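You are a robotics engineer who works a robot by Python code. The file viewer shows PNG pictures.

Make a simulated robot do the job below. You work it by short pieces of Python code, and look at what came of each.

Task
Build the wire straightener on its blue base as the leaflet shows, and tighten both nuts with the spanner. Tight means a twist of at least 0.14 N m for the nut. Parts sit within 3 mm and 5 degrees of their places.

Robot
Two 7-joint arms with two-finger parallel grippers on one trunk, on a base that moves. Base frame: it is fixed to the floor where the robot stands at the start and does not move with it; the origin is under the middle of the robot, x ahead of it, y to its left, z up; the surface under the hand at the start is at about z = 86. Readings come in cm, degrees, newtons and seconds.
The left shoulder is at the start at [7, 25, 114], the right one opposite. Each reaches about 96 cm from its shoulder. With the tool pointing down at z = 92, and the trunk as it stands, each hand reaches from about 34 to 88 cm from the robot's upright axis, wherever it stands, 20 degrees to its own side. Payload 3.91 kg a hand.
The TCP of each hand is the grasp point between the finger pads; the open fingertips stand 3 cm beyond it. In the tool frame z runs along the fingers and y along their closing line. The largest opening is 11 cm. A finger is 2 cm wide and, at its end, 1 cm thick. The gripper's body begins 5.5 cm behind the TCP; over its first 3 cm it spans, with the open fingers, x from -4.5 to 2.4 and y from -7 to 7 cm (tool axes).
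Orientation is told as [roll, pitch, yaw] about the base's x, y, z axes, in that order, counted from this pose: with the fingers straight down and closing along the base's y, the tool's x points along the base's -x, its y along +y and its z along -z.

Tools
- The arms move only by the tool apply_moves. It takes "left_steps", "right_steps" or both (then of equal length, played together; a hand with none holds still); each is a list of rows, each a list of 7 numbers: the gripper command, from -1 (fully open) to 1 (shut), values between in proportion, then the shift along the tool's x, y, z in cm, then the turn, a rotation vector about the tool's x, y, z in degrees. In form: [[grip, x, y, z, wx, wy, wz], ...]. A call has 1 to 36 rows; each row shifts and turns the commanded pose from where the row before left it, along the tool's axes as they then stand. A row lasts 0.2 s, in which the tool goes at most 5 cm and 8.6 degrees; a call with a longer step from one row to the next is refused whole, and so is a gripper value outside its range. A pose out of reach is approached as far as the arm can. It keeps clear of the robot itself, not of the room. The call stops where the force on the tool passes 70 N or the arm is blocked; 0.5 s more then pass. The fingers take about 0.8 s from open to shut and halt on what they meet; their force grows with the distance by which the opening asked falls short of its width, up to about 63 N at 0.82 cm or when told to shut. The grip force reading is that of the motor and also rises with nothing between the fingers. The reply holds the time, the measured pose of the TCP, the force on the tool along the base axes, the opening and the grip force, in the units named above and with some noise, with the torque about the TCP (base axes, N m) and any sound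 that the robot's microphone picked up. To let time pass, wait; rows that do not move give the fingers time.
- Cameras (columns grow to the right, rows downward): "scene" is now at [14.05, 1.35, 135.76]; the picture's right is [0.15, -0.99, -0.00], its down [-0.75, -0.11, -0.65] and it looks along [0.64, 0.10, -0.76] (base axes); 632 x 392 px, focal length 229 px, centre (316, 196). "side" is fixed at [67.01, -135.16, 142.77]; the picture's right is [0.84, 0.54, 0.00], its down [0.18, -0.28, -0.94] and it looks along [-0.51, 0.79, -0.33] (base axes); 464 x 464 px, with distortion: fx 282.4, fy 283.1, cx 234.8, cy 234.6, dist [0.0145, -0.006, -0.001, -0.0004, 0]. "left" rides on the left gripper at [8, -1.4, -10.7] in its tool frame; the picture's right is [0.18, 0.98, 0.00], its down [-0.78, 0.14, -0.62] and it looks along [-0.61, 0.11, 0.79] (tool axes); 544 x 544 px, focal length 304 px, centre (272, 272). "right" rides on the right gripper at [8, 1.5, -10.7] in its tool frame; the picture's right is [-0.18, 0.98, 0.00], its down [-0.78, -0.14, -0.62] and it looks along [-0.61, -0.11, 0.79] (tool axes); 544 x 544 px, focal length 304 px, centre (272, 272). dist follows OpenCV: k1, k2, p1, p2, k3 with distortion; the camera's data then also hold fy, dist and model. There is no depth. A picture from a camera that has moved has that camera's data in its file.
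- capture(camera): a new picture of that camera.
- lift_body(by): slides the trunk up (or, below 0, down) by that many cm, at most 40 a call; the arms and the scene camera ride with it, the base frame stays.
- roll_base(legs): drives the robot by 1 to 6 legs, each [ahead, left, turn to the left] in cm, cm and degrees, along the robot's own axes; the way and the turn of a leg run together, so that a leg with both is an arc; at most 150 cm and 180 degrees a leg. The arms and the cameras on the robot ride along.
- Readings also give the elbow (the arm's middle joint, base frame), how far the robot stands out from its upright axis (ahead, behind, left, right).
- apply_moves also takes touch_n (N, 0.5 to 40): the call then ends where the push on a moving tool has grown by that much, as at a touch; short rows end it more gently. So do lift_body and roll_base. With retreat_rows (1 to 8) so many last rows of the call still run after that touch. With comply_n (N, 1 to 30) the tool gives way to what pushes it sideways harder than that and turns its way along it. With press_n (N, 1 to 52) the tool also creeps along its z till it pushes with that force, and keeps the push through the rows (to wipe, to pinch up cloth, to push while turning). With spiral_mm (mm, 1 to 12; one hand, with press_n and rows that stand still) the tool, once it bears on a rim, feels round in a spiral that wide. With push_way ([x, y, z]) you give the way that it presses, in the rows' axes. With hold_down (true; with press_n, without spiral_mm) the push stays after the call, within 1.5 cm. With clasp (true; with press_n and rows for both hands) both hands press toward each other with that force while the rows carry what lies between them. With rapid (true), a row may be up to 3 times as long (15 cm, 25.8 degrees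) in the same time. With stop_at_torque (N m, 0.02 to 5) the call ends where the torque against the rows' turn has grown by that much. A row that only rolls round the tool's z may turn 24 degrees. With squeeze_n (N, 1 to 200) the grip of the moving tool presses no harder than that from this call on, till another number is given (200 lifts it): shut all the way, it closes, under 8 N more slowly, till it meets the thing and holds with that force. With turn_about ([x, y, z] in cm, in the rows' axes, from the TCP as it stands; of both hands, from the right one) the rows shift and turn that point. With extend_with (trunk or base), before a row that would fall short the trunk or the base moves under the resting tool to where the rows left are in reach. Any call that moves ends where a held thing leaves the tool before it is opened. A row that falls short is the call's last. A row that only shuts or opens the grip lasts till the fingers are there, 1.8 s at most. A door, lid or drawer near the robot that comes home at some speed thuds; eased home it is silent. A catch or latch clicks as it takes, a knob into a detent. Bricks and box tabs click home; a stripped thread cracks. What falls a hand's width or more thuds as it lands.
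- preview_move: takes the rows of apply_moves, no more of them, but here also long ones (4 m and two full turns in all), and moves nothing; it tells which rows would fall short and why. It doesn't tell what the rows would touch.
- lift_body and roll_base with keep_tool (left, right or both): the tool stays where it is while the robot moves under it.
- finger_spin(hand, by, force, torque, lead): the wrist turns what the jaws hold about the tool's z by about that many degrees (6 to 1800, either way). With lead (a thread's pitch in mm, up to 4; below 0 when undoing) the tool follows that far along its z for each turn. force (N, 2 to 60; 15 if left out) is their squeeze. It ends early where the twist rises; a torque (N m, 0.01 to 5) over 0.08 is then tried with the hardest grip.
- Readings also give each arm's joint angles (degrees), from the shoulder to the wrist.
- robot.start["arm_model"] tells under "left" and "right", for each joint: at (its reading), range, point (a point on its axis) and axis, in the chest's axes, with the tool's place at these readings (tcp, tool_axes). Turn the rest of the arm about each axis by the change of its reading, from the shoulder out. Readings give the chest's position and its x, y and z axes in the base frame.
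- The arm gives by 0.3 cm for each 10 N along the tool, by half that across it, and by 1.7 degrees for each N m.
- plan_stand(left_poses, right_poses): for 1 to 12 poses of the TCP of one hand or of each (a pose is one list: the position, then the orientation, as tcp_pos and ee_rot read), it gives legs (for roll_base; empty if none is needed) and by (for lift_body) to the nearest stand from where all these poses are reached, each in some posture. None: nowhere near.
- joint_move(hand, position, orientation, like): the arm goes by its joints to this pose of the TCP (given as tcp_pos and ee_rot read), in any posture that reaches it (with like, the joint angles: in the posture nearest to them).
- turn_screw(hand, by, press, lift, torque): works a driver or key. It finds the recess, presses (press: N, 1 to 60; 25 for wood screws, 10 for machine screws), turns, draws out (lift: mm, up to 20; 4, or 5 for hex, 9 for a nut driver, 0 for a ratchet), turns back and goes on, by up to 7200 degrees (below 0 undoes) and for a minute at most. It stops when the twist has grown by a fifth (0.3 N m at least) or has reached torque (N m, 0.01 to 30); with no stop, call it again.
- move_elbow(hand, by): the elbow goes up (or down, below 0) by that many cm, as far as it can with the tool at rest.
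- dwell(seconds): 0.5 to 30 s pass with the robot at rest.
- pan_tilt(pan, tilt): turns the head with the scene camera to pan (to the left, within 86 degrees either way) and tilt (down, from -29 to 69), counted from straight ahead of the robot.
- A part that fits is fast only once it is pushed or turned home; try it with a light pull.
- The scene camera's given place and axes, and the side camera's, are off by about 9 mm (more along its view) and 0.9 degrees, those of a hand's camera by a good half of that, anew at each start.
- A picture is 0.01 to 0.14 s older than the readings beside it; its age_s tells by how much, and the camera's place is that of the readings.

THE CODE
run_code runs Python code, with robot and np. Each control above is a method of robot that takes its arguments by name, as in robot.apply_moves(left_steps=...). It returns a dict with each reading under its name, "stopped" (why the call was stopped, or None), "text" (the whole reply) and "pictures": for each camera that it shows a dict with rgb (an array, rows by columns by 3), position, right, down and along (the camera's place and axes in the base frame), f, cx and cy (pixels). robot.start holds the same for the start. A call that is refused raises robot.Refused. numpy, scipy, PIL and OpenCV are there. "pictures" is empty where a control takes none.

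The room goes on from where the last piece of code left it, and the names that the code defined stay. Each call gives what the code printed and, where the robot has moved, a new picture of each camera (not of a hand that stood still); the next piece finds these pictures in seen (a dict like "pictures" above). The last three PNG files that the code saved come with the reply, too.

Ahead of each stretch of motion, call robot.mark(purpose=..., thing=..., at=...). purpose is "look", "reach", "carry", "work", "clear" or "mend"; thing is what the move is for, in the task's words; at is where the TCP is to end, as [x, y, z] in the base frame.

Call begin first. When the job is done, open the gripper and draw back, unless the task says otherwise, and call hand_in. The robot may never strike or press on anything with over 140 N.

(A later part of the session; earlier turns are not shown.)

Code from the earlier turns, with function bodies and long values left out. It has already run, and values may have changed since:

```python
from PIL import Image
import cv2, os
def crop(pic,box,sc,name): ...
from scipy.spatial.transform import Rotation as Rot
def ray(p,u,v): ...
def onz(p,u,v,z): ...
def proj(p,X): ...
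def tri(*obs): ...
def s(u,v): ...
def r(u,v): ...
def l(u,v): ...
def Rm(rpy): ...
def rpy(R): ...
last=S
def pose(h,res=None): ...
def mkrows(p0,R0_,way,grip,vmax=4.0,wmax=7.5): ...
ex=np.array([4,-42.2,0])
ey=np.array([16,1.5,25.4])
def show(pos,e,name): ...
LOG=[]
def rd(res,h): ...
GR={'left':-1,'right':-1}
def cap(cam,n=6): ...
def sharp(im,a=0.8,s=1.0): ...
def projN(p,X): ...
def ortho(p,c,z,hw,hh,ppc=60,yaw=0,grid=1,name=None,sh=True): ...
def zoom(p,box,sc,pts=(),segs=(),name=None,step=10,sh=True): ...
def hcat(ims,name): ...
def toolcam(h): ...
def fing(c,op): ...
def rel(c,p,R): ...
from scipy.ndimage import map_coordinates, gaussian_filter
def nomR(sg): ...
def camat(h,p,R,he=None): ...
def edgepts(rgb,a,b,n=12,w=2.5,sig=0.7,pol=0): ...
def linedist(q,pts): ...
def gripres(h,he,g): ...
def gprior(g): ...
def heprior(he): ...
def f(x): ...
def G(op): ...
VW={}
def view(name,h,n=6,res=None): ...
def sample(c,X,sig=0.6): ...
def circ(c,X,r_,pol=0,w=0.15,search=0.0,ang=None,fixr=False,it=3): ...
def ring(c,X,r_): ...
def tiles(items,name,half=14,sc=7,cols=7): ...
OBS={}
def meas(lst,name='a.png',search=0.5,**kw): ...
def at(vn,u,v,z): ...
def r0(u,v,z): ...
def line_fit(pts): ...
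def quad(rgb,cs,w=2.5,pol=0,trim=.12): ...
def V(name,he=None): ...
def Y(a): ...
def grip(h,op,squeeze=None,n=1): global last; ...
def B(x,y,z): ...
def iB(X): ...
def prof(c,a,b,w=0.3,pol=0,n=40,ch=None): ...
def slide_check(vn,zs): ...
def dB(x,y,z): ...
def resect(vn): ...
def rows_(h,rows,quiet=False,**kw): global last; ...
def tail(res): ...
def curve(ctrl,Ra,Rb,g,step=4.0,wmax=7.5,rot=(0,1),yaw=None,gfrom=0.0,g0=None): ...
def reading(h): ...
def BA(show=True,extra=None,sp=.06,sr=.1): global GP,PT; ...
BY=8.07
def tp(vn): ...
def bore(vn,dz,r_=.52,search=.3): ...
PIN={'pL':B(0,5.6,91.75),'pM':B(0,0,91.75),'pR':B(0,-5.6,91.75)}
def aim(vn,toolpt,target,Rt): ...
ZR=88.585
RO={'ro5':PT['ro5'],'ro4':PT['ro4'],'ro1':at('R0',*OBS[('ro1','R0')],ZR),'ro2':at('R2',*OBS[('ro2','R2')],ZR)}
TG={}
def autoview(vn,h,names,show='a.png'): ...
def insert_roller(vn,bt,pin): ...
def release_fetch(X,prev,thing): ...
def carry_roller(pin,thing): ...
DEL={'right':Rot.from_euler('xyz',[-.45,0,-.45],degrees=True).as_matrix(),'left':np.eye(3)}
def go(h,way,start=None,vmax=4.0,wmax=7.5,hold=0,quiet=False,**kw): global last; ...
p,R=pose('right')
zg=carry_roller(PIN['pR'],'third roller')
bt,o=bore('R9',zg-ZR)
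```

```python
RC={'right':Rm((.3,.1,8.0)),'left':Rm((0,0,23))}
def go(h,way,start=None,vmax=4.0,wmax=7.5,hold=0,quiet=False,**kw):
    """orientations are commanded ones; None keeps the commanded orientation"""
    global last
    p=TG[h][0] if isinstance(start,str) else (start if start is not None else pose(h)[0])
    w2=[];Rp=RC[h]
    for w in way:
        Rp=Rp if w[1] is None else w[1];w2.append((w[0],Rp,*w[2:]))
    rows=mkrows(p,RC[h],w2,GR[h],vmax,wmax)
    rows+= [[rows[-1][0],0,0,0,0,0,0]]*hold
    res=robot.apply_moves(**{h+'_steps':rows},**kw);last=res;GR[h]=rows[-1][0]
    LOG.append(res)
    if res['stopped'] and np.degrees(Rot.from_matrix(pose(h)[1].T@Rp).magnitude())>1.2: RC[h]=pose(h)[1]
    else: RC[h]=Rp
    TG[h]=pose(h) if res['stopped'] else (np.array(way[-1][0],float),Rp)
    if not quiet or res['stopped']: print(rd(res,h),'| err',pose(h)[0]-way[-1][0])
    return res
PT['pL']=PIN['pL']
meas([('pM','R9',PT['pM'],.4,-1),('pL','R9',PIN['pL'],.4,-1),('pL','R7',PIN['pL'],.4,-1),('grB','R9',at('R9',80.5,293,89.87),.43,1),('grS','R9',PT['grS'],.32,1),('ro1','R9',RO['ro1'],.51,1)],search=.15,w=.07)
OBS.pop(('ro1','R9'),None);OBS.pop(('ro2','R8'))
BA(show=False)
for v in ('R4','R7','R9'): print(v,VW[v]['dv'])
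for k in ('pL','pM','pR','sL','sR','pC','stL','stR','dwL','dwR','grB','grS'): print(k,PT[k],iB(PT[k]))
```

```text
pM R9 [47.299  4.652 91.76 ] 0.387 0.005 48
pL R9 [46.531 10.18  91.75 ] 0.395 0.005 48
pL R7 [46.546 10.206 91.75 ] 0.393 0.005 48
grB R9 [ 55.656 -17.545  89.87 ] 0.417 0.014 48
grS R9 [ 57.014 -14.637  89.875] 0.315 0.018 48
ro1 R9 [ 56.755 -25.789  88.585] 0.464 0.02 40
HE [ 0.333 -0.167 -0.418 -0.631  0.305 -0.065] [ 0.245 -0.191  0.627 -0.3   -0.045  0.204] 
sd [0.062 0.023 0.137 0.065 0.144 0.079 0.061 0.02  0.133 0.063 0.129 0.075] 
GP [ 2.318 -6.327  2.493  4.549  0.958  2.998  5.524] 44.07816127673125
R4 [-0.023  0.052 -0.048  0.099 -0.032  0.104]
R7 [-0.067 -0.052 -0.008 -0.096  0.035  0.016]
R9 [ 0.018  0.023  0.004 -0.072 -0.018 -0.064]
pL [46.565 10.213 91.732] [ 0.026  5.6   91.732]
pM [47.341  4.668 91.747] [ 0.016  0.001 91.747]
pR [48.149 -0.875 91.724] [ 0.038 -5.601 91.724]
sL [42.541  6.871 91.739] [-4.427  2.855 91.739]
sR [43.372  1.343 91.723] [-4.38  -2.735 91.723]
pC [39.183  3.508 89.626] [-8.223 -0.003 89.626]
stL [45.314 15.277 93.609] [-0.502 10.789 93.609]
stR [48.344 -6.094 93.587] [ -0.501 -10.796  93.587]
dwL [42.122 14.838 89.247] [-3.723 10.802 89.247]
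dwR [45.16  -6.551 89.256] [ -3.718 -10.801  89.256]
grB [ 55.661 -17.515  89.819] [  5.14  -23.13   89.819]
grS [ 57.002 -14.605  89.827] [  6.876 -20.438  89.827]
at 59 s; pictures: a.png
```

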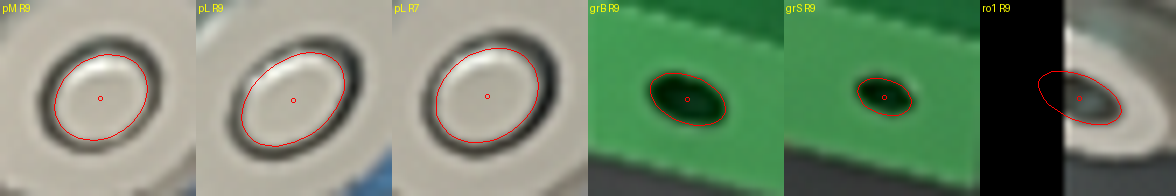

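```python
BO=np.array([47.345,4.668,0])
PIN={'pL':B(0,5.6,91.73),'pM':B(0,0,91.73),'pR':B(0,-5.6,91.73),'sL':PT['sL'].copy(),'sR':PT['sR'].copy()}
def insert_roller(vn,bt,pin):
    Rt=tp(vn)[1];t=aim(vn,bt+[0,0,2.6],pin,Rt);p=pose('right')[0];print('aim',t,'from',p)
    w=[(t+[0,0,max(.45,(p[2]-t[2])*.6)],None,None,.6),(t+[0,0,.3],None,None,.4),(t+[0,0,-.4],None,None,.25),(t+[0,0,-3.05],None,None,.45)]
    return go('right',w,touch_n=11)
def release_fetch(X,prev,thing):
    p,R=pose('right')
    robot.mark(purpose='clear',thing=prev,at=(p+[0,0,3.5]).round(1).tolist())
    go('right',[(p,None,G(3.4)),(p,None,G(3.4)),(p+[0,0,1.5],None,None,2),(p+[0,0,3.8],None,None,3)],start='tg',quiet=True)
    robot.mark(purpose='reach',thing=thing,at=[round(X[0],1),round(X[1],1),90.8])
    p,R=TG['right'];e=np.array([X[0],X[1],91.1])
    w=curve([p,p+[0,-2,3.5],(e[0],e[1]+3,103),e+[0,0,10],e+[0,0,1.5]],R,Y(8),G(3.6))+[(e,Y(8),None,.8)]
    go('right',w,start='tg',hold=1)
def carry_roller(pin,thing):
    grip('right',None,squeeze=25);zg=pose('right')[0][2]
    robot.mark(purpose='carry',thing=thing,at=[round(pin[0],1),round(pin[1],1),93.9])
    p,R=pose('right');e=np.array([pin[0],pin[1],98.0])
    go('right',curve([p,p+[0,0,13],p+[0,3,12],e+[0,-5,5],e+[0,0,3.5],e],RC['right'],Y(8),1),hold=2)
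    return zg
bt,o=bore('R9',zg-ZR)
res=insert_roller('R9',bt,PIN['pR'])
```

```text
bore [47.749 -1.08  96.499] 0.514 0.005 in tool [ 0.032 -0.002  2.175]
aim [48.161 -0.901 96.501] from [47.77 -1.1  98.67]
right t=62.7 pos=[48.06, -0.86, 93.82] rot=[-0.1, 0.3, 7.9] F=[-0.1, -2.3, -0.1] T=[-0.09, -0.01, -0.02] open=2.15 gf=23.8 J=[87.9, 21.5, -89.1, 110.4, -91.9, 90.9, -99.1] stopped=stopped in row 14 (right hand): the force on the tool changed by as much as was asked; the commanded pose now lies on the row's line, as far along as the tool got | err [-0.101  0.041  0.369]
at 63 s; pictures: scene, right, side
```

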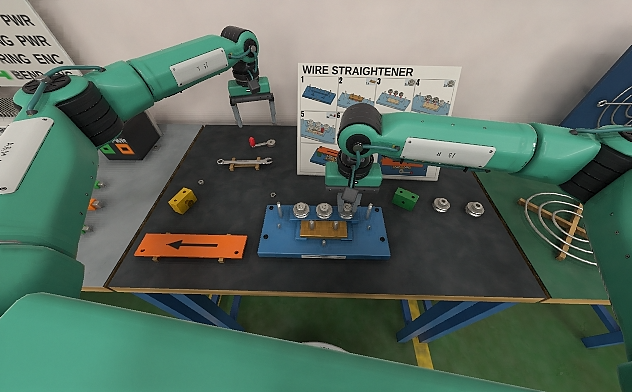

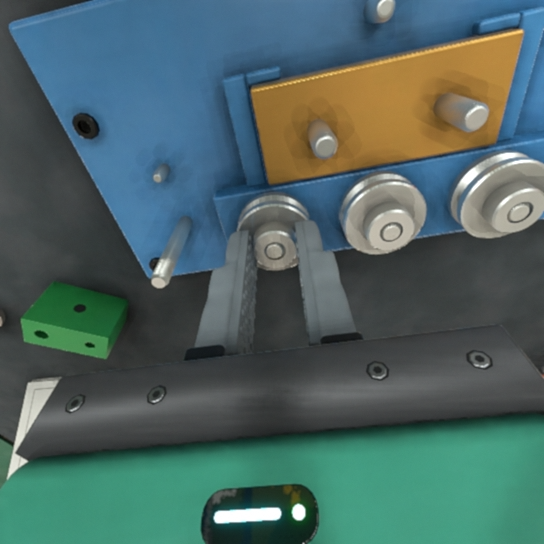

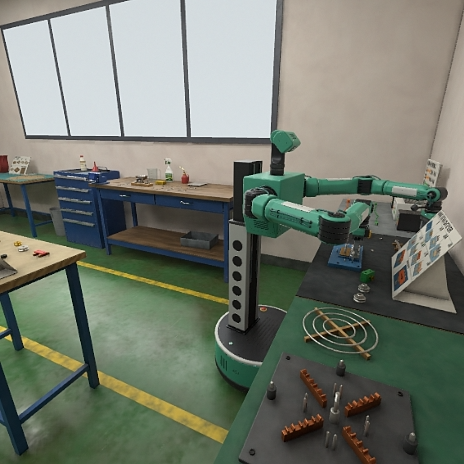

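```python
release_fetch(RO['ro1'],'third roller','fourth roller')
view('R10','right');b8,o=bore('R10',pose('right')[0][2]-ZR,search=.45)
```

```text
right t=67.4 pos=[56.87, -25.64, 91.04] rot=[0.0, 0.0, 8.0] F=[-0.8, 0.1, 0.3] T=[0.0, 0.02, -0.02] open=3.55 gf=0.1 J=[83.1, 51.2, -87.2, 106.4, -95.2, 88.6, -132.8] stopped=None | err [ 0.171  0.148 -0.06 ]
bore [ 56.804 -25.754  88.585] 0.511 0.005 in tool [ 0.081 -0.104  2.455]
at 67 s; pictures: scene, right, side
```

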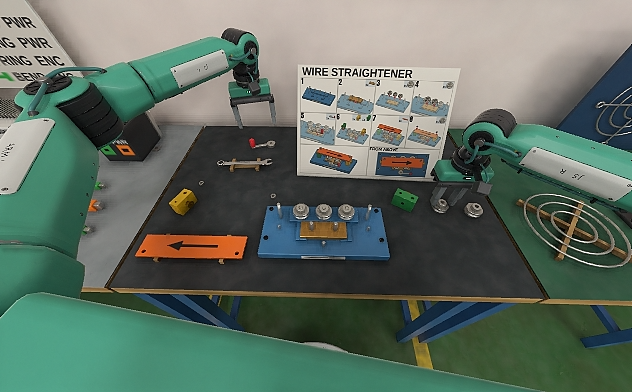

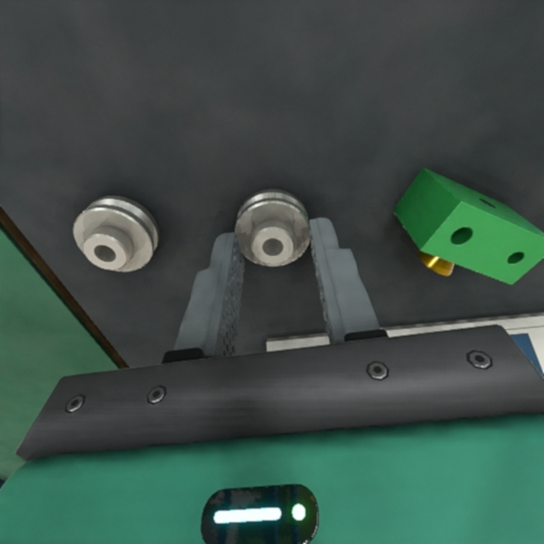

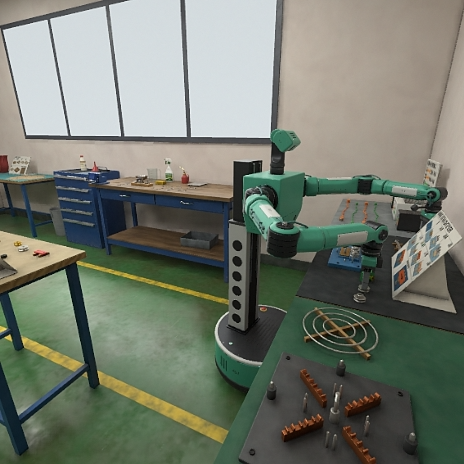

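```python
OBS[('ro1','R10')]=o['uv']
meas([('ro2','R10',RO['ro2'],.51,1),('grB','R10',PT['grB'],.43,1),('grS','R10',PT['grS'],.32,1)],search=.3,w=.1)
p,R=pose('right');go('right',[(p+[-.04,-.08,-.2],None)],quiet=True)
zg=carry_roller(PIN['sL'],'fourth roller')
autoview('R11','right',['pR','pL','sR','pC','stL','stR','dwL','dwR','scLF','scRF'],show='b.png')
bt,o=bore('R11',zg-ZR)
```

```text
ro2 R10 [ 56.793 -34.155  88.585] 0.506 0.005 48
grB R10 [ 55.787 -17.496  89.819] 0.439 0.005 48
grS R10 [ 57.083 -14.61   89.827] 0.334 0.006 48
right t=69.5 pos=[56.82, -25.71, 91.04] rot=[0.1, 0.1, 8.0] F=[0.0, 0.9, 0.1] T=[0.02, -0.05, -0.01] open=2.17 gf=24.5 J=[83.0, 51.2, -87.2, 106.2, -95.0, 88.6, -133.0] stopped=None
right t=73.2 pos=[42.69, 6.89, 98.01] rot=[0.0, 0.2, 8.0] F=[-0.5, 0.0, -1.3] T=[-0.01, 0.0, 0.02] open=2.17 gf=24.3 J=[91.6, 10.0, -86.9, 110.0, -87.4, 92.6, -87.9] stopped=None | err [0.149 0.019 0.01 ]
skip pL
R11 dv [-0.014 -0.018  0.136  0.048  0.035  0.093] rms px 0.2
bore [42.659  6.873 95.691] 0.511 0.005 in tool [0.007 0.001 2.455]
at 73 s; pictures: scene, right, side, a.png, b.png
```

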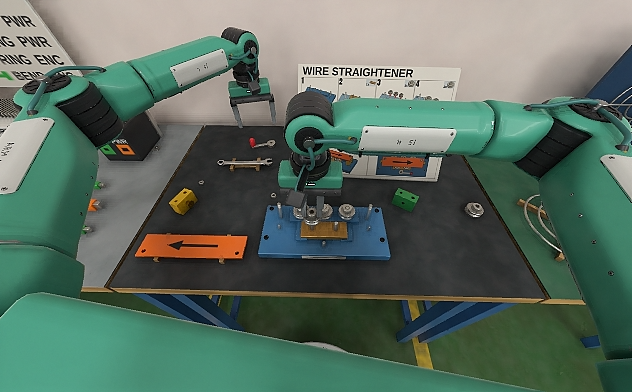

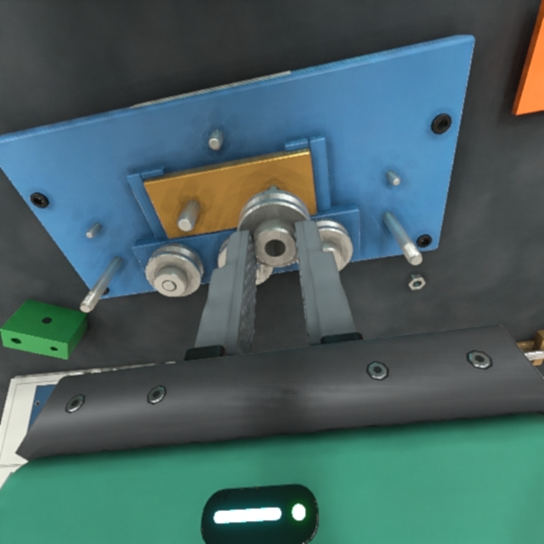

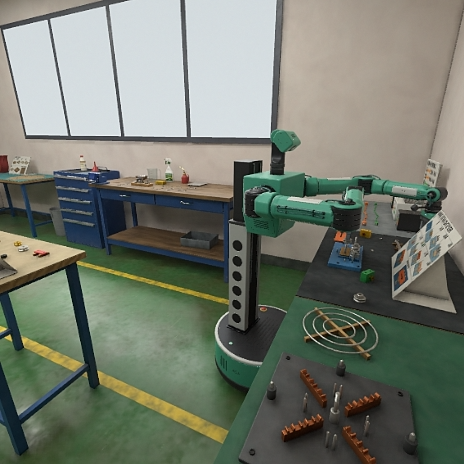

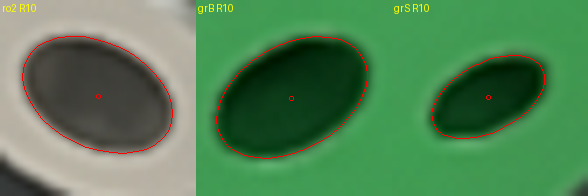

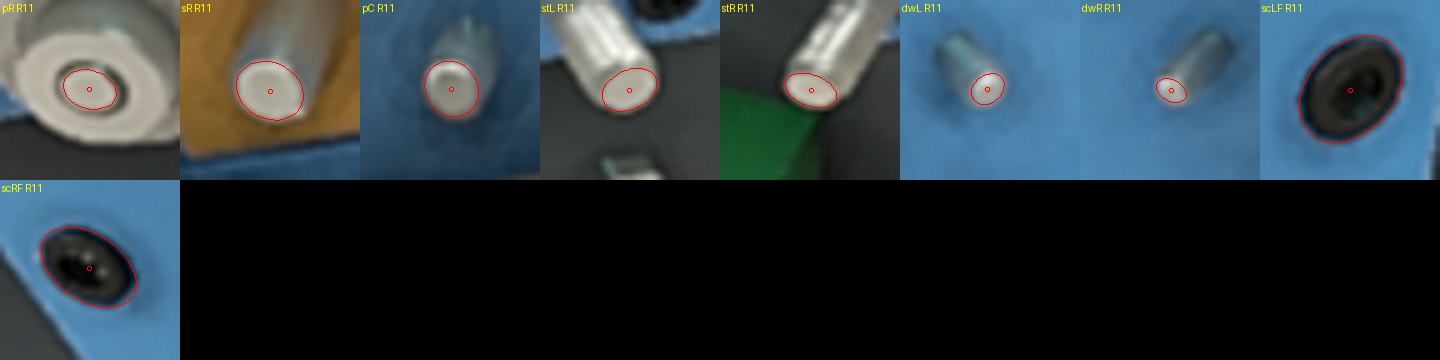

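```python
res=insert_roller('R11',bt,PIN['sL']+[.02,0,0])
```

```text
aim [42.603  6.887 96.658] from [42.69  6.89 98.01]
right t=76.3 pos=[42.42, 6.76, 94.07] rot=[0.0, -0.1, 8.0] F=[0.2, 0.0, -1.3] T=[0.0, -0.02, 0.01] open=2.17 gf=24.4 J=[88.6, 10.1, -90.1, 110.6, -91.7, 90.1, -87.5] stopped=stopped in row 12 (right hand): the force on the tool changed by as much as was asked; the commanded pose now lies on the row's line, as far along as the tool got | err [-0.183 -0.127  0.462]
at 76 s; pictures: scene, right, side
```

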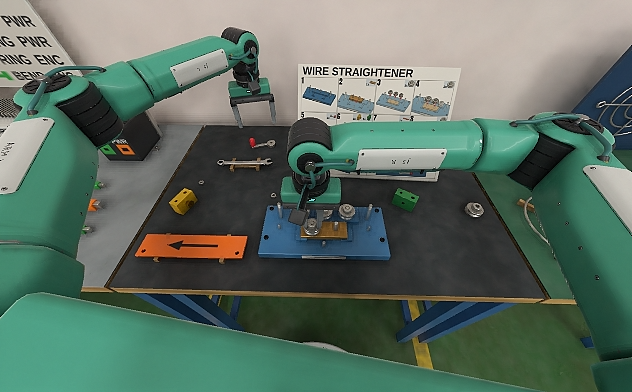

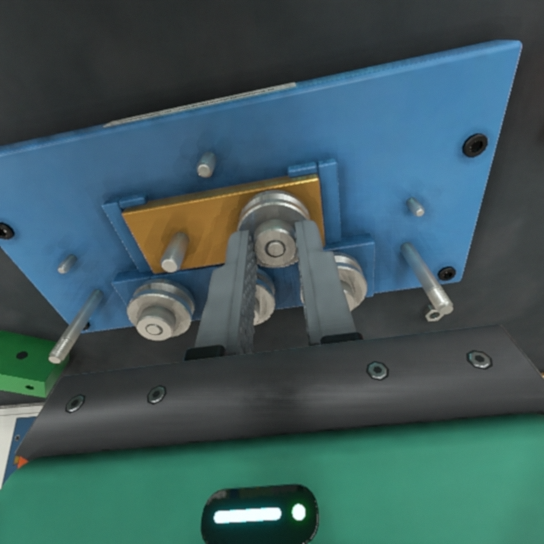

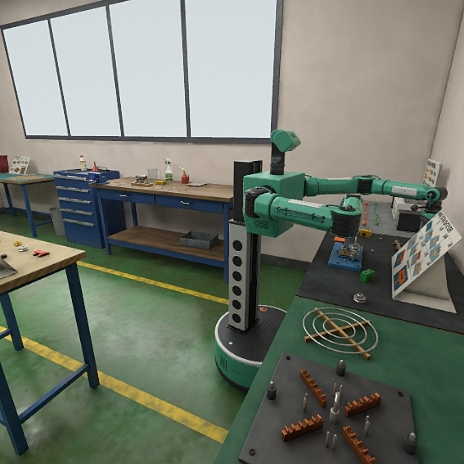

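```python
def release_fetch(X,prev,thing):
    p,R=pose('right')
    robot.mark(purpose='clear',thing=prev,at=(p+[0,0,3.5]).round(1).tolist())
    go('right',[(p,None,G(3.2)),(p,None,G(3.2)),(p+[0,0,1.5],None,None,2),(p+[0,0,3.8],None,None,3)],start='tg',quiet=True)
    robot.mark(purpose='reach',thing=thing,at=[round(X[0],1),round(X[1],1),90.8])
    p,R=TG['right'];e=np.array([X[0],X[1],90.9])
    w=curve([p,p+[0,-2,3.5],(e[0],e[1]+3,103),e+[0,0,10],e+[0,0,1.5]],R,Y(8),G(3.6))+[(e,Y(8),None,.8)]
    go('right',w,start='tg',hold=1)
release_fetch([56.68,-34.22],'fourth roller','fifth roller')
view('R12','right');b8,o=bore('R12',pose('right')[0][2]-ZR,search=.45)
```

```text
right t=82.1 pos=[56.67, -34.12, 91.1] rot=[0.1, 0.1, 8.1] F=[-0.4, 0.3, 0.0] T=[0.01, -0.03, 0.01] open=3.65 gf=0.0 J=[82.7, 60.0, -86.3, 104.7, -94.3, 88.3, -143.3] stopped=None | err [-0.01  0.1   0.2 ]
bore [ 56.621 -34.39   88.585] 0.512 0.005 in tool [ 0.083 -0.264  2.515]
at 82 s; pictures: scene, right, side
```

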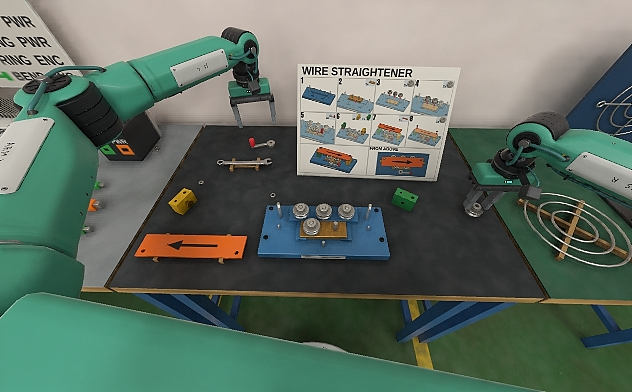

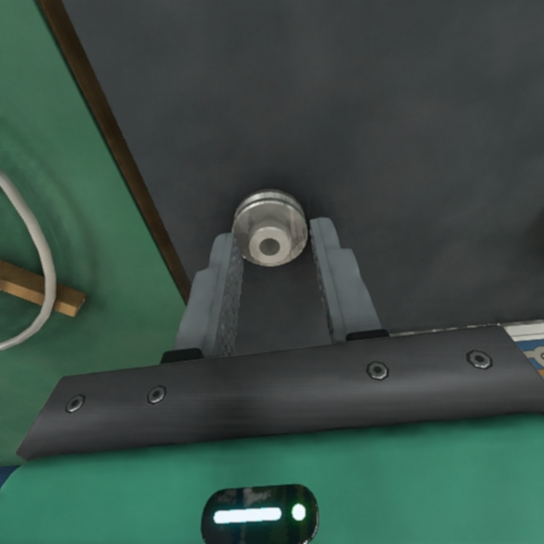

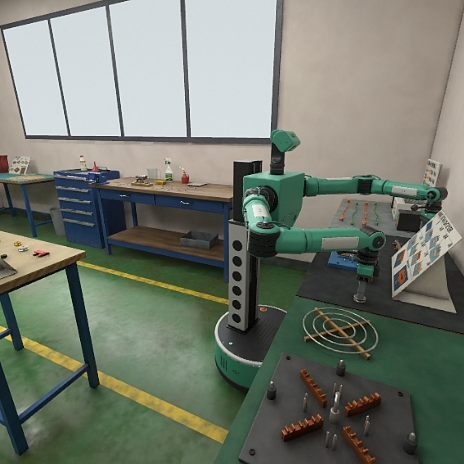

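```python
p,R=pose('right');go('right',[(p+[-.03,-.25,-.3],None)],quiet=True)
zg=carry_roller(PIN['sR'],'fifth roller')
autoview('R13','right',['sL','pC','stL','stR','dwL','dwR','scLF','scRF'],show='b.png')
bt,o=bore('R13',zg-ZR)
o=circ(V('R13'),PT['sL'],.395,-1,w=.07,search=.15);print(o['X'],PT['sL'])
```

```text
right t=83.9 pos=[56.71, -34.42, 90.85] rot=[0.1, -0.1, 8.1] F=[-0.4, -0.5, -0.2] T=[0.0, 0.01, 0.02] open=2.14 gf=24.2 J=[82.3, 60.3, -86.2, 104.7, -94.6, 87.9, -143.7] stopped=None
right t=87.5 pos=[43.3, 1.26, 97.87] rot=[0.1, -0.1, 8.1] F=[-0.5, -0.6, -2.3] T=[0.0, -0.02, 0.02] open=2.14 gf=24.1 J=[91.3, 18.4, -86.4, 115.7, -87.5, 93.0, -90.6] stopped=None | err [-0.072 -0.083 -0.13 ]
skip stL
R13 dv [ 0.065  0.068  0.114 -0.034  0.042 -0.026] rms px 0.2
bore [43.295  1.33  95.719] 0.508 0.004 in tool [0.071 0.009 2.265]
[42.516  6.841 91.739] [42.541  6.871 91.739]
at 88 s; pictures: scene, right, side, b.png
```

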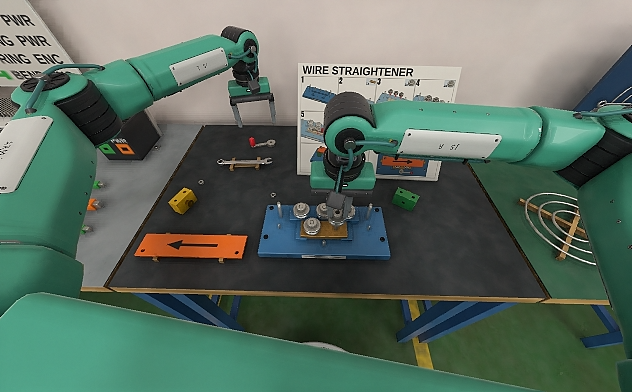

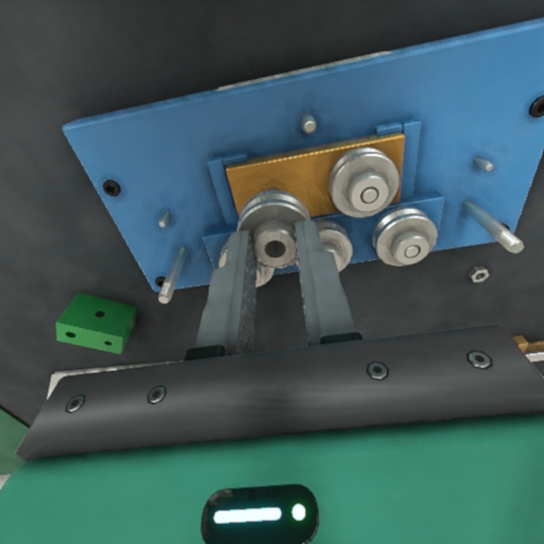

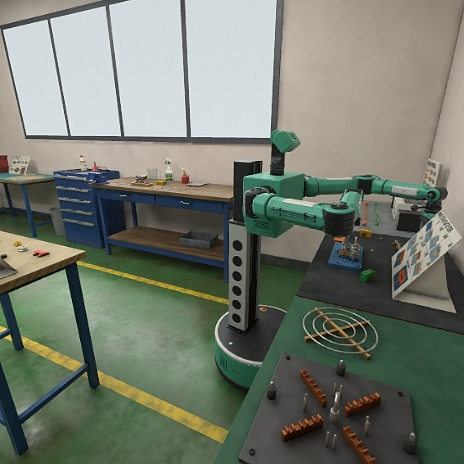

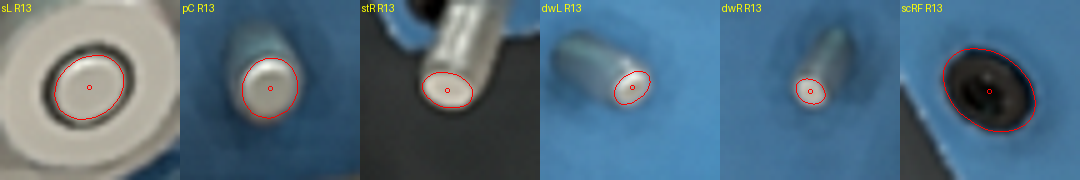

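```python
OBS.pop(('sL','R13'),None)
res=insert_roller('R13',bt,PIN['sR']+[0.0,-.03,0])
# meanwhile measure the lever (robot still)
meas([('lvH','L6',at('L6',229.3,172,87.3),.4,1),('lvH','L0',at('L0',*l(922,117)[1:],87.3),.4,1),('ring','L6',PT['ring'],.68,1),('lvK','L6',at('L6',315,204,89.2),.6,-1)],search=.2,w=.1)
print(tri((V('L0'),*OBS[('lvH','L0')]),(V('L6'),*OBS[('lvH','L6')])))
```

```text
aim [43.375  1.239 96.475] from [43.3   1.26 97.87]
right t=90.7 pos=[43.4, 1.46, 94.0] rot=[0.1, -0.1, 8.1] F=[-2.0, 0.1, -0.2] T=[0.0, 0.03, -0.01] open=2.1 gf=22.6 J=[88.1, 18.5, -89.4, 115.8, -92.0, 90.7, -90.7] stopped=stopped in row 12 (right hand): the force on the tool changed by as much as was asked; the commanded pose now lies on the row's line, as far along as the tool got | err [0.025 0.221 0.575]
lvH L6 [76.034 27.309 87.3  ] 0.4 0.009 48
lvH L0 [75.957 27.443 87.3  ] 0.339 0.024 48
ring L6 [62.856 39.768 87.694] 0.715 0.009 48
lvK L6 [73.947 33.267 89.2  ] 0.67 0.021 47
(array([76.214, 27.406, 86.848]), [0.06, 0.06])
at 91 s; pictures: scene, right, side, a.png
```

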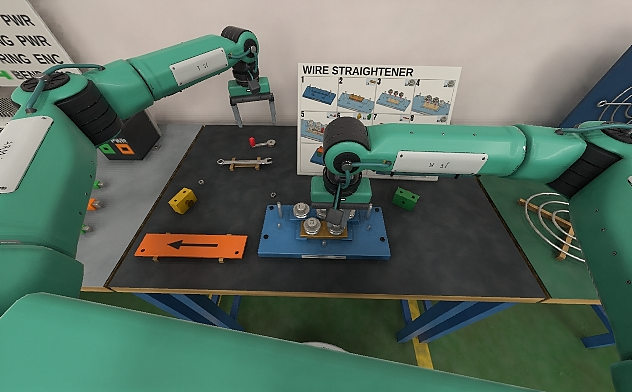

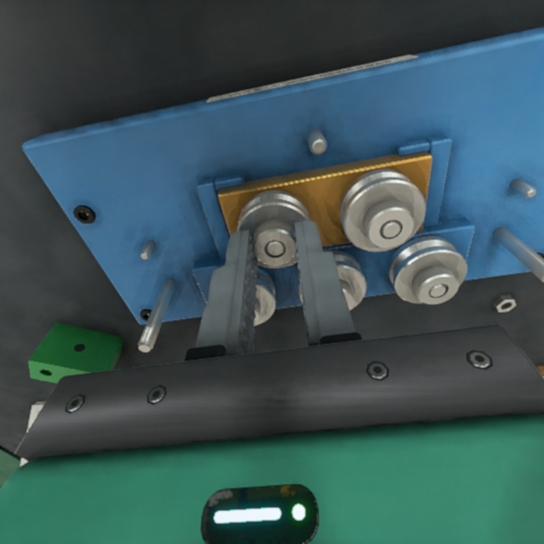

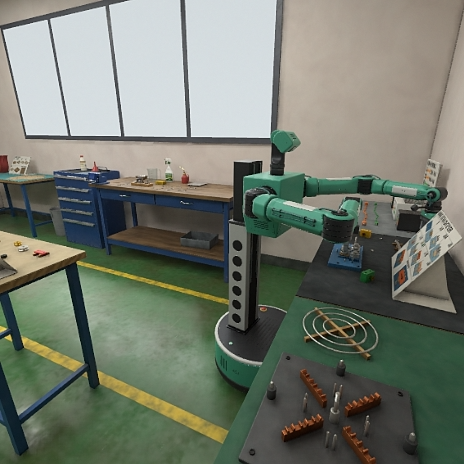

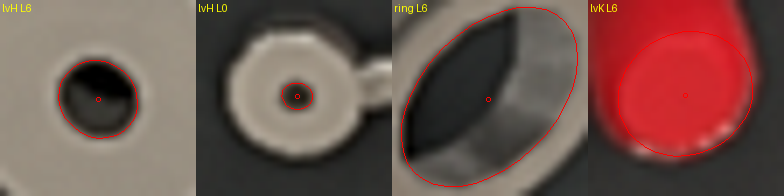

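```python
gd=PT['grB']-PT['grS'];gyaw=np.degrees(np.arctan2(gd[1],gd[0]));gc=(PT['grB']+PT['grS'])/2;print(gyaw,gc,np.linalg.norm(gd))
ortho(V('R9'),gc,89.82,4,4,100,yaw=gyaw,name='a.png')
p,R=pose('right')
robot.mark(purpose='clear',thing='fifth roller',at=(p+[0,0,3.5]).round(1).tolist())
go('right',[(p,None,G(3.2)),(p,None,G(3.2)),(p+[0,0,1.5],None,None,2),(p+[0,0,3.8],None,None,3)],start='tg',quiet=True)
p=TG['right'][0];e=np.array([gc[0],gc[1],97.5])
w=curve([p,p+[1,-1,4],e+[-2,2,5],e],None,None,G(4.2),yaw=(8,gyaw),rot=(.08,1),wmax=8)
print(robot.preview_move(right_steps=mkrows(p,RC['right'],w,1,wmax=8.5))['text'])
robot.mark(purpose='reach',thing='green guide block',at=e.round(1).tolist())
go('right',w,start='tg',wmax=8.5,hold=2)
view('R14','right')
```

```text
-114.74892766596705 [ 56.331 -16.06   89.823] 3.2037497311412295
every row is in reach
right t=96.6 pos=[56.38, -16.04, 97.65] rot=[-0.1, -0.1, -114.4] F=[-0.2, -0.4, -0.2] T=[0.02, 0.01, -0.01] open=4.22 gf=0.1 J=[92.9, 39.8, -89.2, 105.7, -87.3, 91.8, 0.3] stopped=None | err [0.049 0.02  0.15 ]
at 97 s; pictures: scene, right, side, a.png
```

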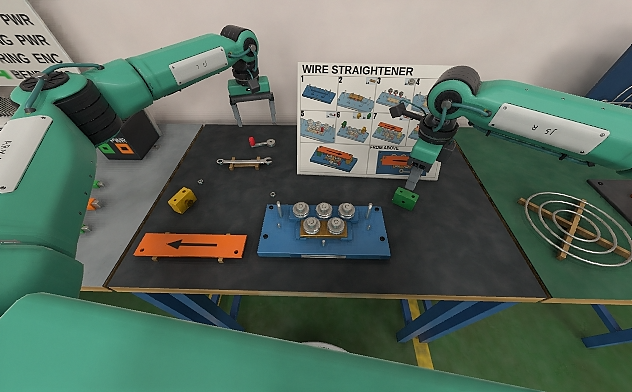

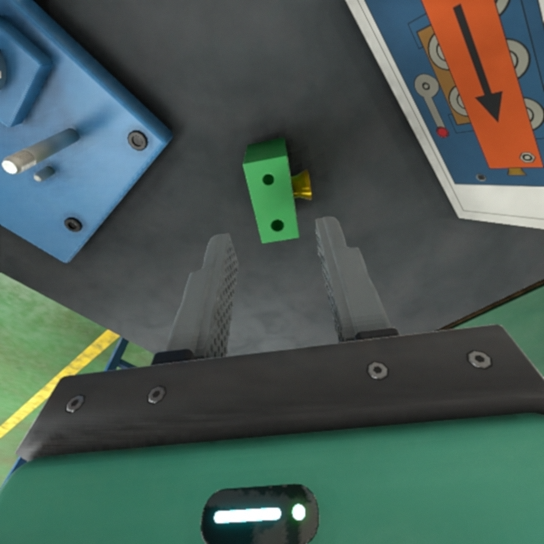

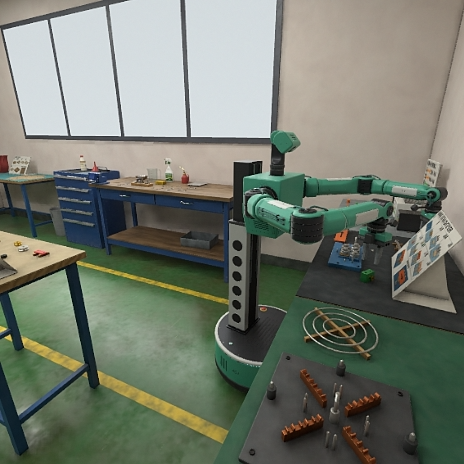

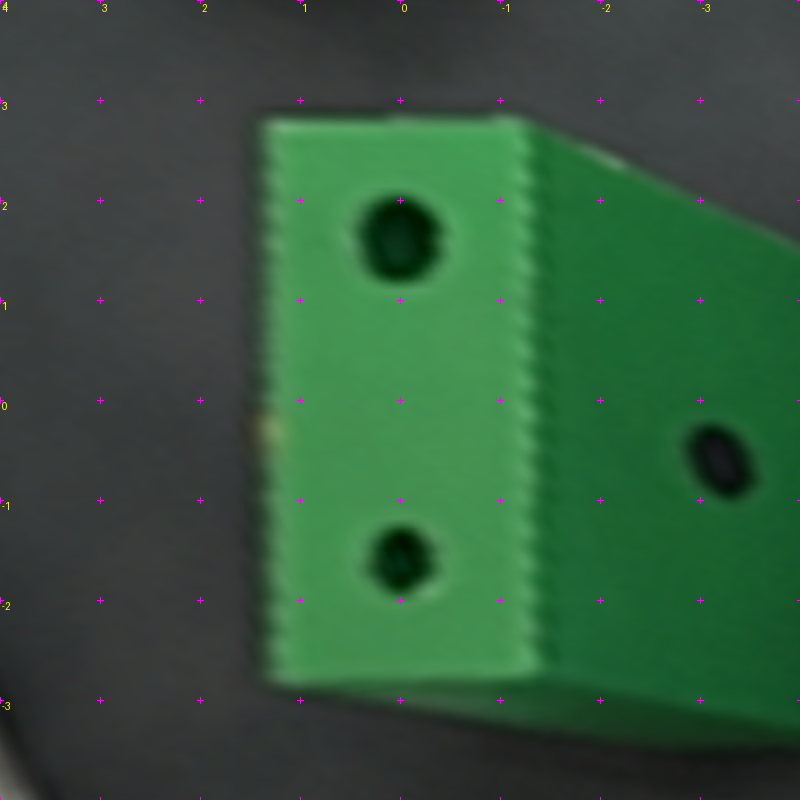

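```python
meas([('grB','R14',PT['grB'],.43,1),('grS','R14',PT['grS'],.33,1),('scRB','R14',PT['scRB'],.6,1),('scRF','R14',PT['scRF'],.6,1),('stR','R14',PT['stR'],.31,-1),('dwR','R14',PT['dwR'],.2,-1)],search=.3,w=.1,name='c.png')
BA(show=False)
for k in ('grB','grS','lvH','ring'): print(k,PT[k])
print(VW['R14']['dv'],VW['L6']['dv'])
c=V('R14')
nrm=np.cross(ex,ey);nrm/=np.linalg.norm(nrm)
Ab=np.array([63.05,14.9,86.2]);e1=np.array([4.05,-42.3,0]);e1/=np.linalg.norm(e1);e2=np.array([15.9,1.52,25.4]);e2/=np.linalg.norm(e2)
uu,vv=np.meshgrid(np.arange(22,43,.018),np.arange(11.5,0,-.018))
q=projN(c,Ab+uu[...,None]*e1+vv[...,None]*e2)-.5
Image.fromarray(cv2.remap(sharp(c['rgb']),q[...,0].astype('f4'),q[...,1].astype('f4'),cv2.INTER_CUBIC)).save('a.png')
ortho(V('L6'),PT['lvH']+[-1,3,0],PT['lvH'][2],6,3.5,100,yaw=20,name='b.png')
```

```text
grB R14 [ 55.558 -17.612  89.819] 0.426 0.014 48
grS R14 [ 56.881 -14.677  89.827] 0.334 0.008 48
scRB R14 [51.285 -8.63  87.987] 0.609 0.011 48
scRF R14 [42.773 -9.817 87.991] 0.609 0.02 48
stR R14 [48.22  -6.121 93.587] 0.31 0.005 48
dwR R14 [45.024 -6.565 89.256] 0.176 0.013 48
HE [ 0.38  -0.164 -0.476 -0.611  0.277 -0.035] [ 0.295 -0.194  0.57  -0.311 -0.088  0.172] 
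sd [0.042 0.021 0.122 0.061 0.102 0.071 0.041 0.017 0.119 0.053 0.077 0.067] 
GP [ 2.354 -6.381  2.496  4.556  0.963  3.     5.55 ] 58.991470938205204
grB [ 55.623 -17.515  89.906]
grS [ 56.936 -14.601  89.908]
lvH [76.244 27.395 86.771]
ring [62.865 39.771 87.812]
[ 0.015  0.018 -0.064 -0.003 -0.011  0.077] [ 0.017  0.053  0.005  0.021 -0.008 -0.005]
at 97 s; pictures: c.png, a.png, b.png
```

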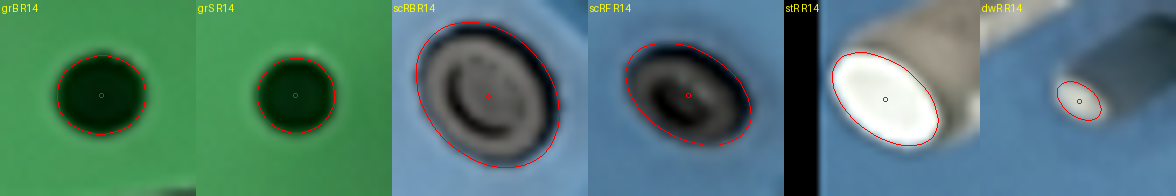

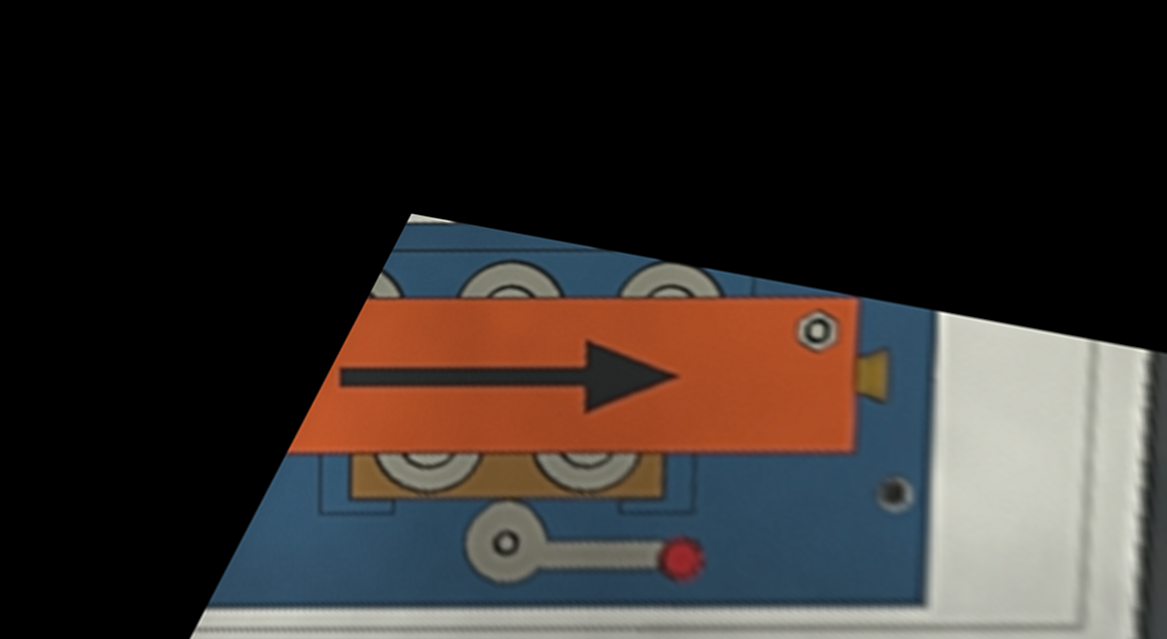

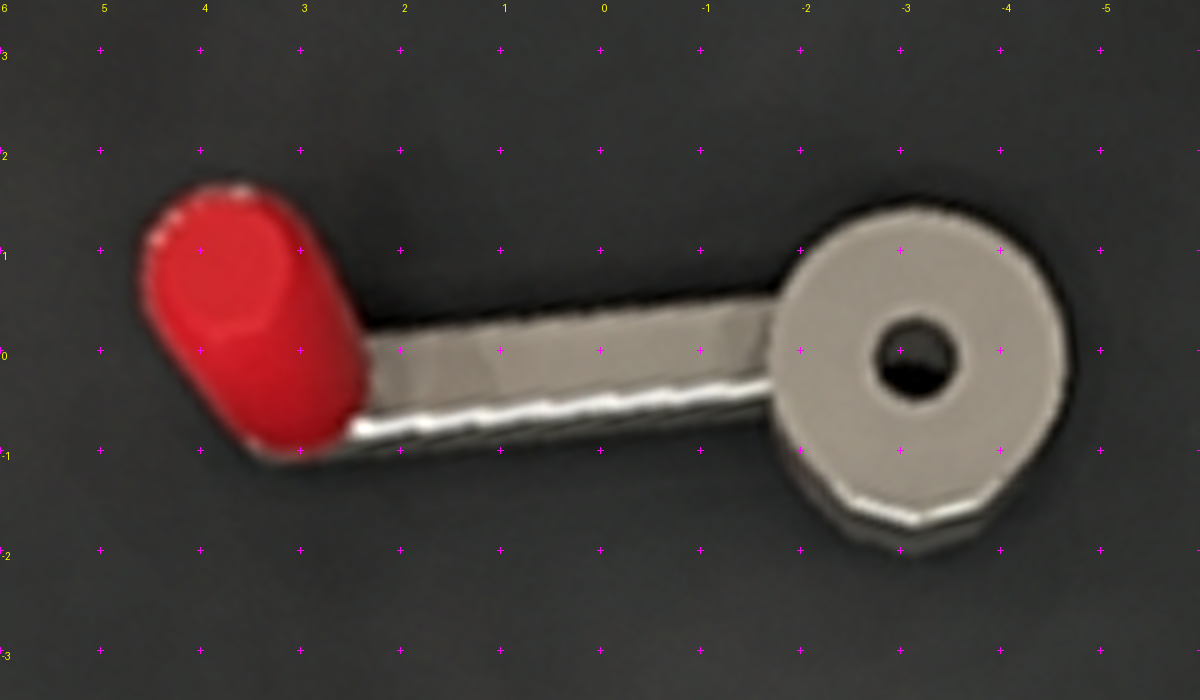

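```python
view('L7','left',10)
c=V('L6');H=onz(c,*OBS[('lvH','L6')],87.15)
th=np.radians(np.arange(150,400,3.));U=np.stack([np.cos(th),np.sin(th),0*th],1);rr=np.arange(1.25,1.85,.005)
I=gaussian_filter(sample(c,H+rr[:,None,None]*U).sum(2),(4,0));e=rr[np.gradient(I,axis=0).argmin(0)]
print([(int(round(np.degrees(a))),round(b,2)) for a,b in zip(th,e)])
for d in range(165,245,5): print(d,round((e*np.cos(th-np.radians(d))).max(),3),end='; ')
print()
K=tri((V('L6'),*OBS[('lvK','L6')]),(V('L0'),*l(760,113)[1:]));print('knob',K,'hole',H)
def Lf(x,y,z):
    a=np.radians(25);return np.array([H[0]+x*np.cos(a)-y*np.sin(a),H[1]+x*np.sin(a)+y*np.cos(a),z])
for z in (86.7,86.9): print('arm back edge',0.6-prof(c,Lf(.6,1.8,z),Lf(.6,5.2,z),pol=1,w=.4),'front',-.3-prof(c,Lf(-.3,1.8,z),Lf(-.3,5.2,z),pol=-1,w=.3))
BO=np.array([*(PT['pL'][:2]+PT['pM'][:2]+PT['pR'][:2])/3,0]);ZT=PT['scRF'][2]
print('pC',iB(PT['pC']),'base top',ZT)
c=V('R13');print('slide front',-6.6-prof(c,B(-6.6,-3,ZT+1),B(-6.6,0.5,ZT+1),ch=(-1,0,1)),-6.6-prof(c,B(-6.6,-3,ZT),B(-6.6,.5,ZT),ch=(-1,0,1)))
ortho(c,B(-7,0,0),ZT+1,7,3,90,yaw=BY,name='a.png')
```

```text
[(150, np.float64(1.46)), (153, np.float64(1.49)), (156, np.float64(1.46)), (159, np.float64(1.5)), (162, np.float64(1.49)), (165, np.float64(1.48)), (168, np.float64(1.55)), (171, np.float64(1.56)), (174, np.float64(1.6)), (177, np.float64(1.61)), (180, np.float64(1.59)), (183, np.float64(1.59)), (186, np.float64(1.6)), (189, np.float64(1.59)), (192, np.float64(1.61)), (195, np.float64(1.62)), (198, np.float64(1.64)), (201, np.float64(1.63)), (204, np.float64(1.61)), (207, np.float64(1.6)), (210, np.float64(1.59)), (213, np.float64(1.58)), (216, np.float64(1.58)), (219, np.float64(1.59)), (222, np.float64(1.59)), (225, np.float64(1.58)), (228, np.float64(1.56)),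 (231, np.float64(1.53)), (234, np.float64(1.52)), (237, np.float64(1.51)), (240, np.float64(1.48)), (243, np.float64(1.45)), (246, np.float64(1.47)), (249, np.float64(1.46)), (252, np.float64(1.47)), (255, np.float64(1.48)), (258, np.float64(1.47)), (261, np.float64(1.46)), (264, np.float64(1.47)), (267, np.float64(1.46)), (270, np.float64(1.48)), (273, np.float64(1.46)), (276, np.float64(1.48)), (279, np.float64(1.46)), (282, np.float64(1.45)), (285, np.float64(1.48)), (288, np.float64(1.48)), (291, np.float64(1.47)), (294, np.float64(1.46)), (297, np.float64(1.46)), (300, np.float64(1.47)), (303, np.float64(1.47)), (306, np.float64(1.48)), (309, np.float64(1.45)), (312, np.float64(1.45)), (315, np.float64(1.47)), (318, np.float64(1.44)), (321, np.float64(1.46)), (324, np.float64(1.48)), (327, np.float64(1.46)), (330, np.float64(1.5)), (333, np.float64(1.48)), (336, np.float64(1.44)), (339, np.float64(1.43)), (342, np.float64(1.47)), (345, np.float64(1.46)), (348, np.float64(1.43)), (351, np.float64(1.44)), (354, np.float64(1.47)), (357, np.float64(1.44)), (360, np.float64(1.47)), (363, np.float64(1.48)), (366, np.float64(1.46)), (369, np.float64(1.44)), (372, np.float64(1.47)), (375, np.float64(1.45)), (378, np.float64(1.44)), (381, np.float64(1.48)), (384, np.float64(1.47)), (387, np.float64(1.46)), (390, np.float64(1.46)), (393, np.float64(1.46)), (396, np.float64(1.46)), (399, np.float64(1.46))]
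165 1.585; 170 1.603; 175 1.614; 180 1.613; 185 1.605; 190 1.624; 195 1.638; 200 1.639; 205 1.628; 210 1.61; 215 1.586; 220 1.594; 225 1.593; 230 1.579; 235 1.556; 240 1.526; 
knob (array([73.94 , 33.307, 89.196]), [0.03, 0.03]) hole [76.102 27.361 87.15 ]
arm back edge [0.9   0.885 0.895] front [-0.09  -0.115 -0.105]
arm back edge [0.82  0.805 0.81 ] front [-0.16  -0.19  -0.175]
pC [-8.242 -0.002 89.685] base top 88.05481935431618
slide front [-6.625 -6.63  -6.625] [-6.34 -6.34 -6.34]
at 97 s; pictures: a.png
```

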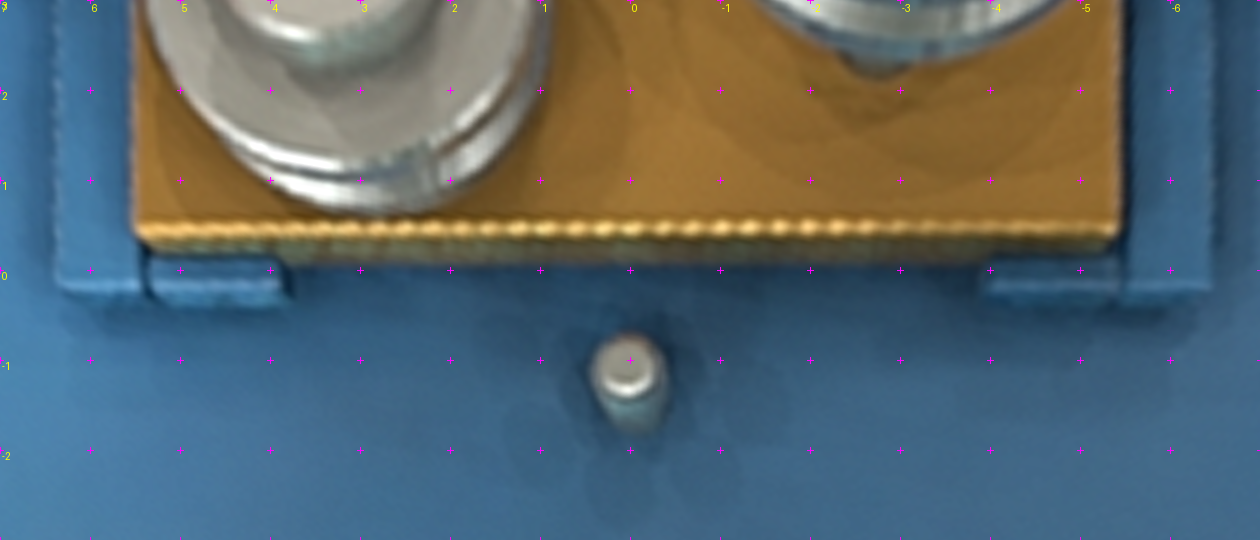

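```python
K=K[0];u=(K-H)*[1,1,0];Ln=np.linalg.norm(u);u/=Ln;ly=np.degrees(np.arctan2(u[1],u[0]))-90
t=H+u*((Ln+.75-1.48)/2)+.35*np.array([np.cos(np.radians(ly)),np.sin(np.radians(ly)),0])-VW['L6']['dv'][:3];t[2]=89.4;print(t,ly)
robot.mark(purpose='reach',thing='lever with red knob',at=t.round(1).tolist())
go('left',[(t+[0,0,4.5],Y(ly),G(10.1),3),(t+[0,0,1.2],None,None,2),(t,None,None,.7)],hold=1)
view('L8','left')
meas([('lvH','L8',H,.41,1)],search=.3,w=.1)
print(tri((V('L8'),*OBS[('lvH','L8')]),(V('L6'),*OBS[('lvH','L6')])))
```

```text
[75.457 30.057 89.4  ] 19.975712251472075
left t=98.2 pos=[75.57, 29.94, 89.45] rot=[-0.3, -0.1, 20.3] F=[-0.8, -0.5, 0.3] T=[0.0, -0.06, 0.03] open=10.06 gf=0.1 J=[87.2, 33.6, -93.0, 61.2, -89.9, 84.4, -131.9] stopped=None | err [ 0.113 -0.117  0.05 ]
lvH L8 [76.128 27.343 87.15 ] 0.414 0.005 48
(array([76.067, 27.342, 87.249]), [0.01, 0.01])
at 98 s; pictures: scene, left, side, a.png
```

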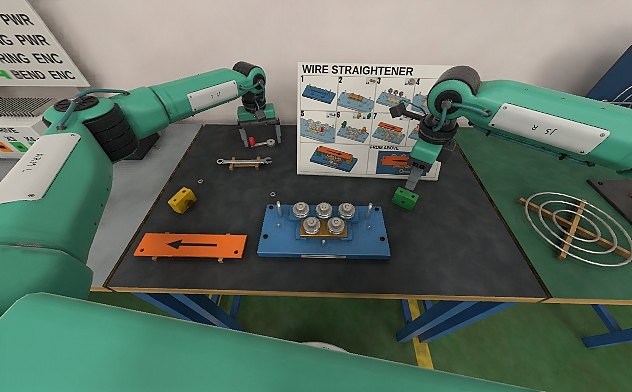

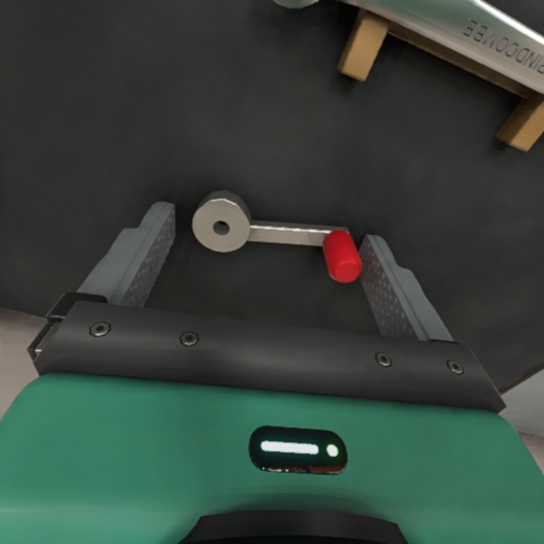

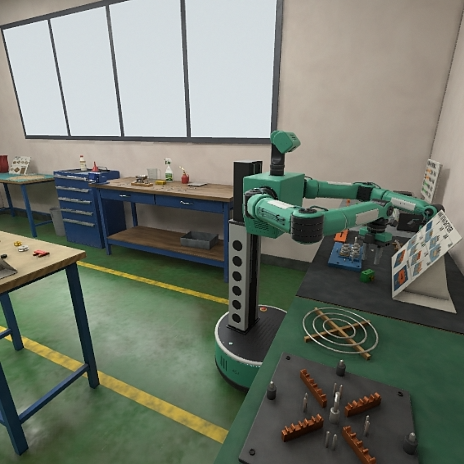

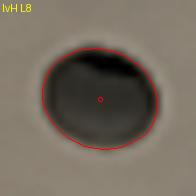

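```python
grip('left',None,squeeze=20)
view('L9','left');p,R=pose('left')
o=circ(V('L9'),[76.07,27.34,87.25],.415,1,w=.1,search=.3);LVH=R.T@(o['X']-p);print(o['X'],LVH)
Rt=Y(171);e=np.array([*PT['pC'][:2],0])-Rt@LVH;e[2]=94.9;print(e)
w=curve([p,p+[0,0,12],(62,32,103),(44,22,103),e+[-1,2,8],e+[0,0,5],e],None,None,1,yaw=(20,171),rot=(.2,.9),wmax=8.3,step=4.5)
print(len(w),robot.preview_move(left_steps=mkrows(p,RC['left'],w,1,wmax=8.5))['text'])
print([ (x[0].round(0).tolist(),round(rpy(x[1])[2])) for x in w[::2]])
```

```text
left t=100.0 pos=[75.52, 29.95, 89.38] rot=[-0.4, -0.3, 19.9] F=[0.2, -0.6, -0.1] T=[-0.03, -0.02, 0.01] open=8.4 gf=16.8 J=[87.2, 33.6, -92.9, 61.4, -89.9, 84.4, -132.3] stopped=None
[76.036 27.199 87.25 ] [ 0.462 -2.747  2.147]
[38.264  0.859 94.9  ]
23 every row is in reach
[([75.0, 30.0, 94.0], 20), ([69.0, 29.0, 99.0], 22), ([65.0, 28.0, 100.0], 38), ([61.0, 26.0, 101.0], 54), ([57.0, 24.0, 102.0], 70), ([53.0, 22.0, 102.0], 86), ([50.0, 19.0, 102.0], 102), ([47.0, 16.0, 102.0], 118), ([44.0, 12.0, 102.0], 134), ([41.0, 9.0, 101.0], 150), ([39.0, 5.0, 100.0], 166), ([38.0, 1.0, 95.0], 171)]
at 100 s; pictures: scene, left, side
```

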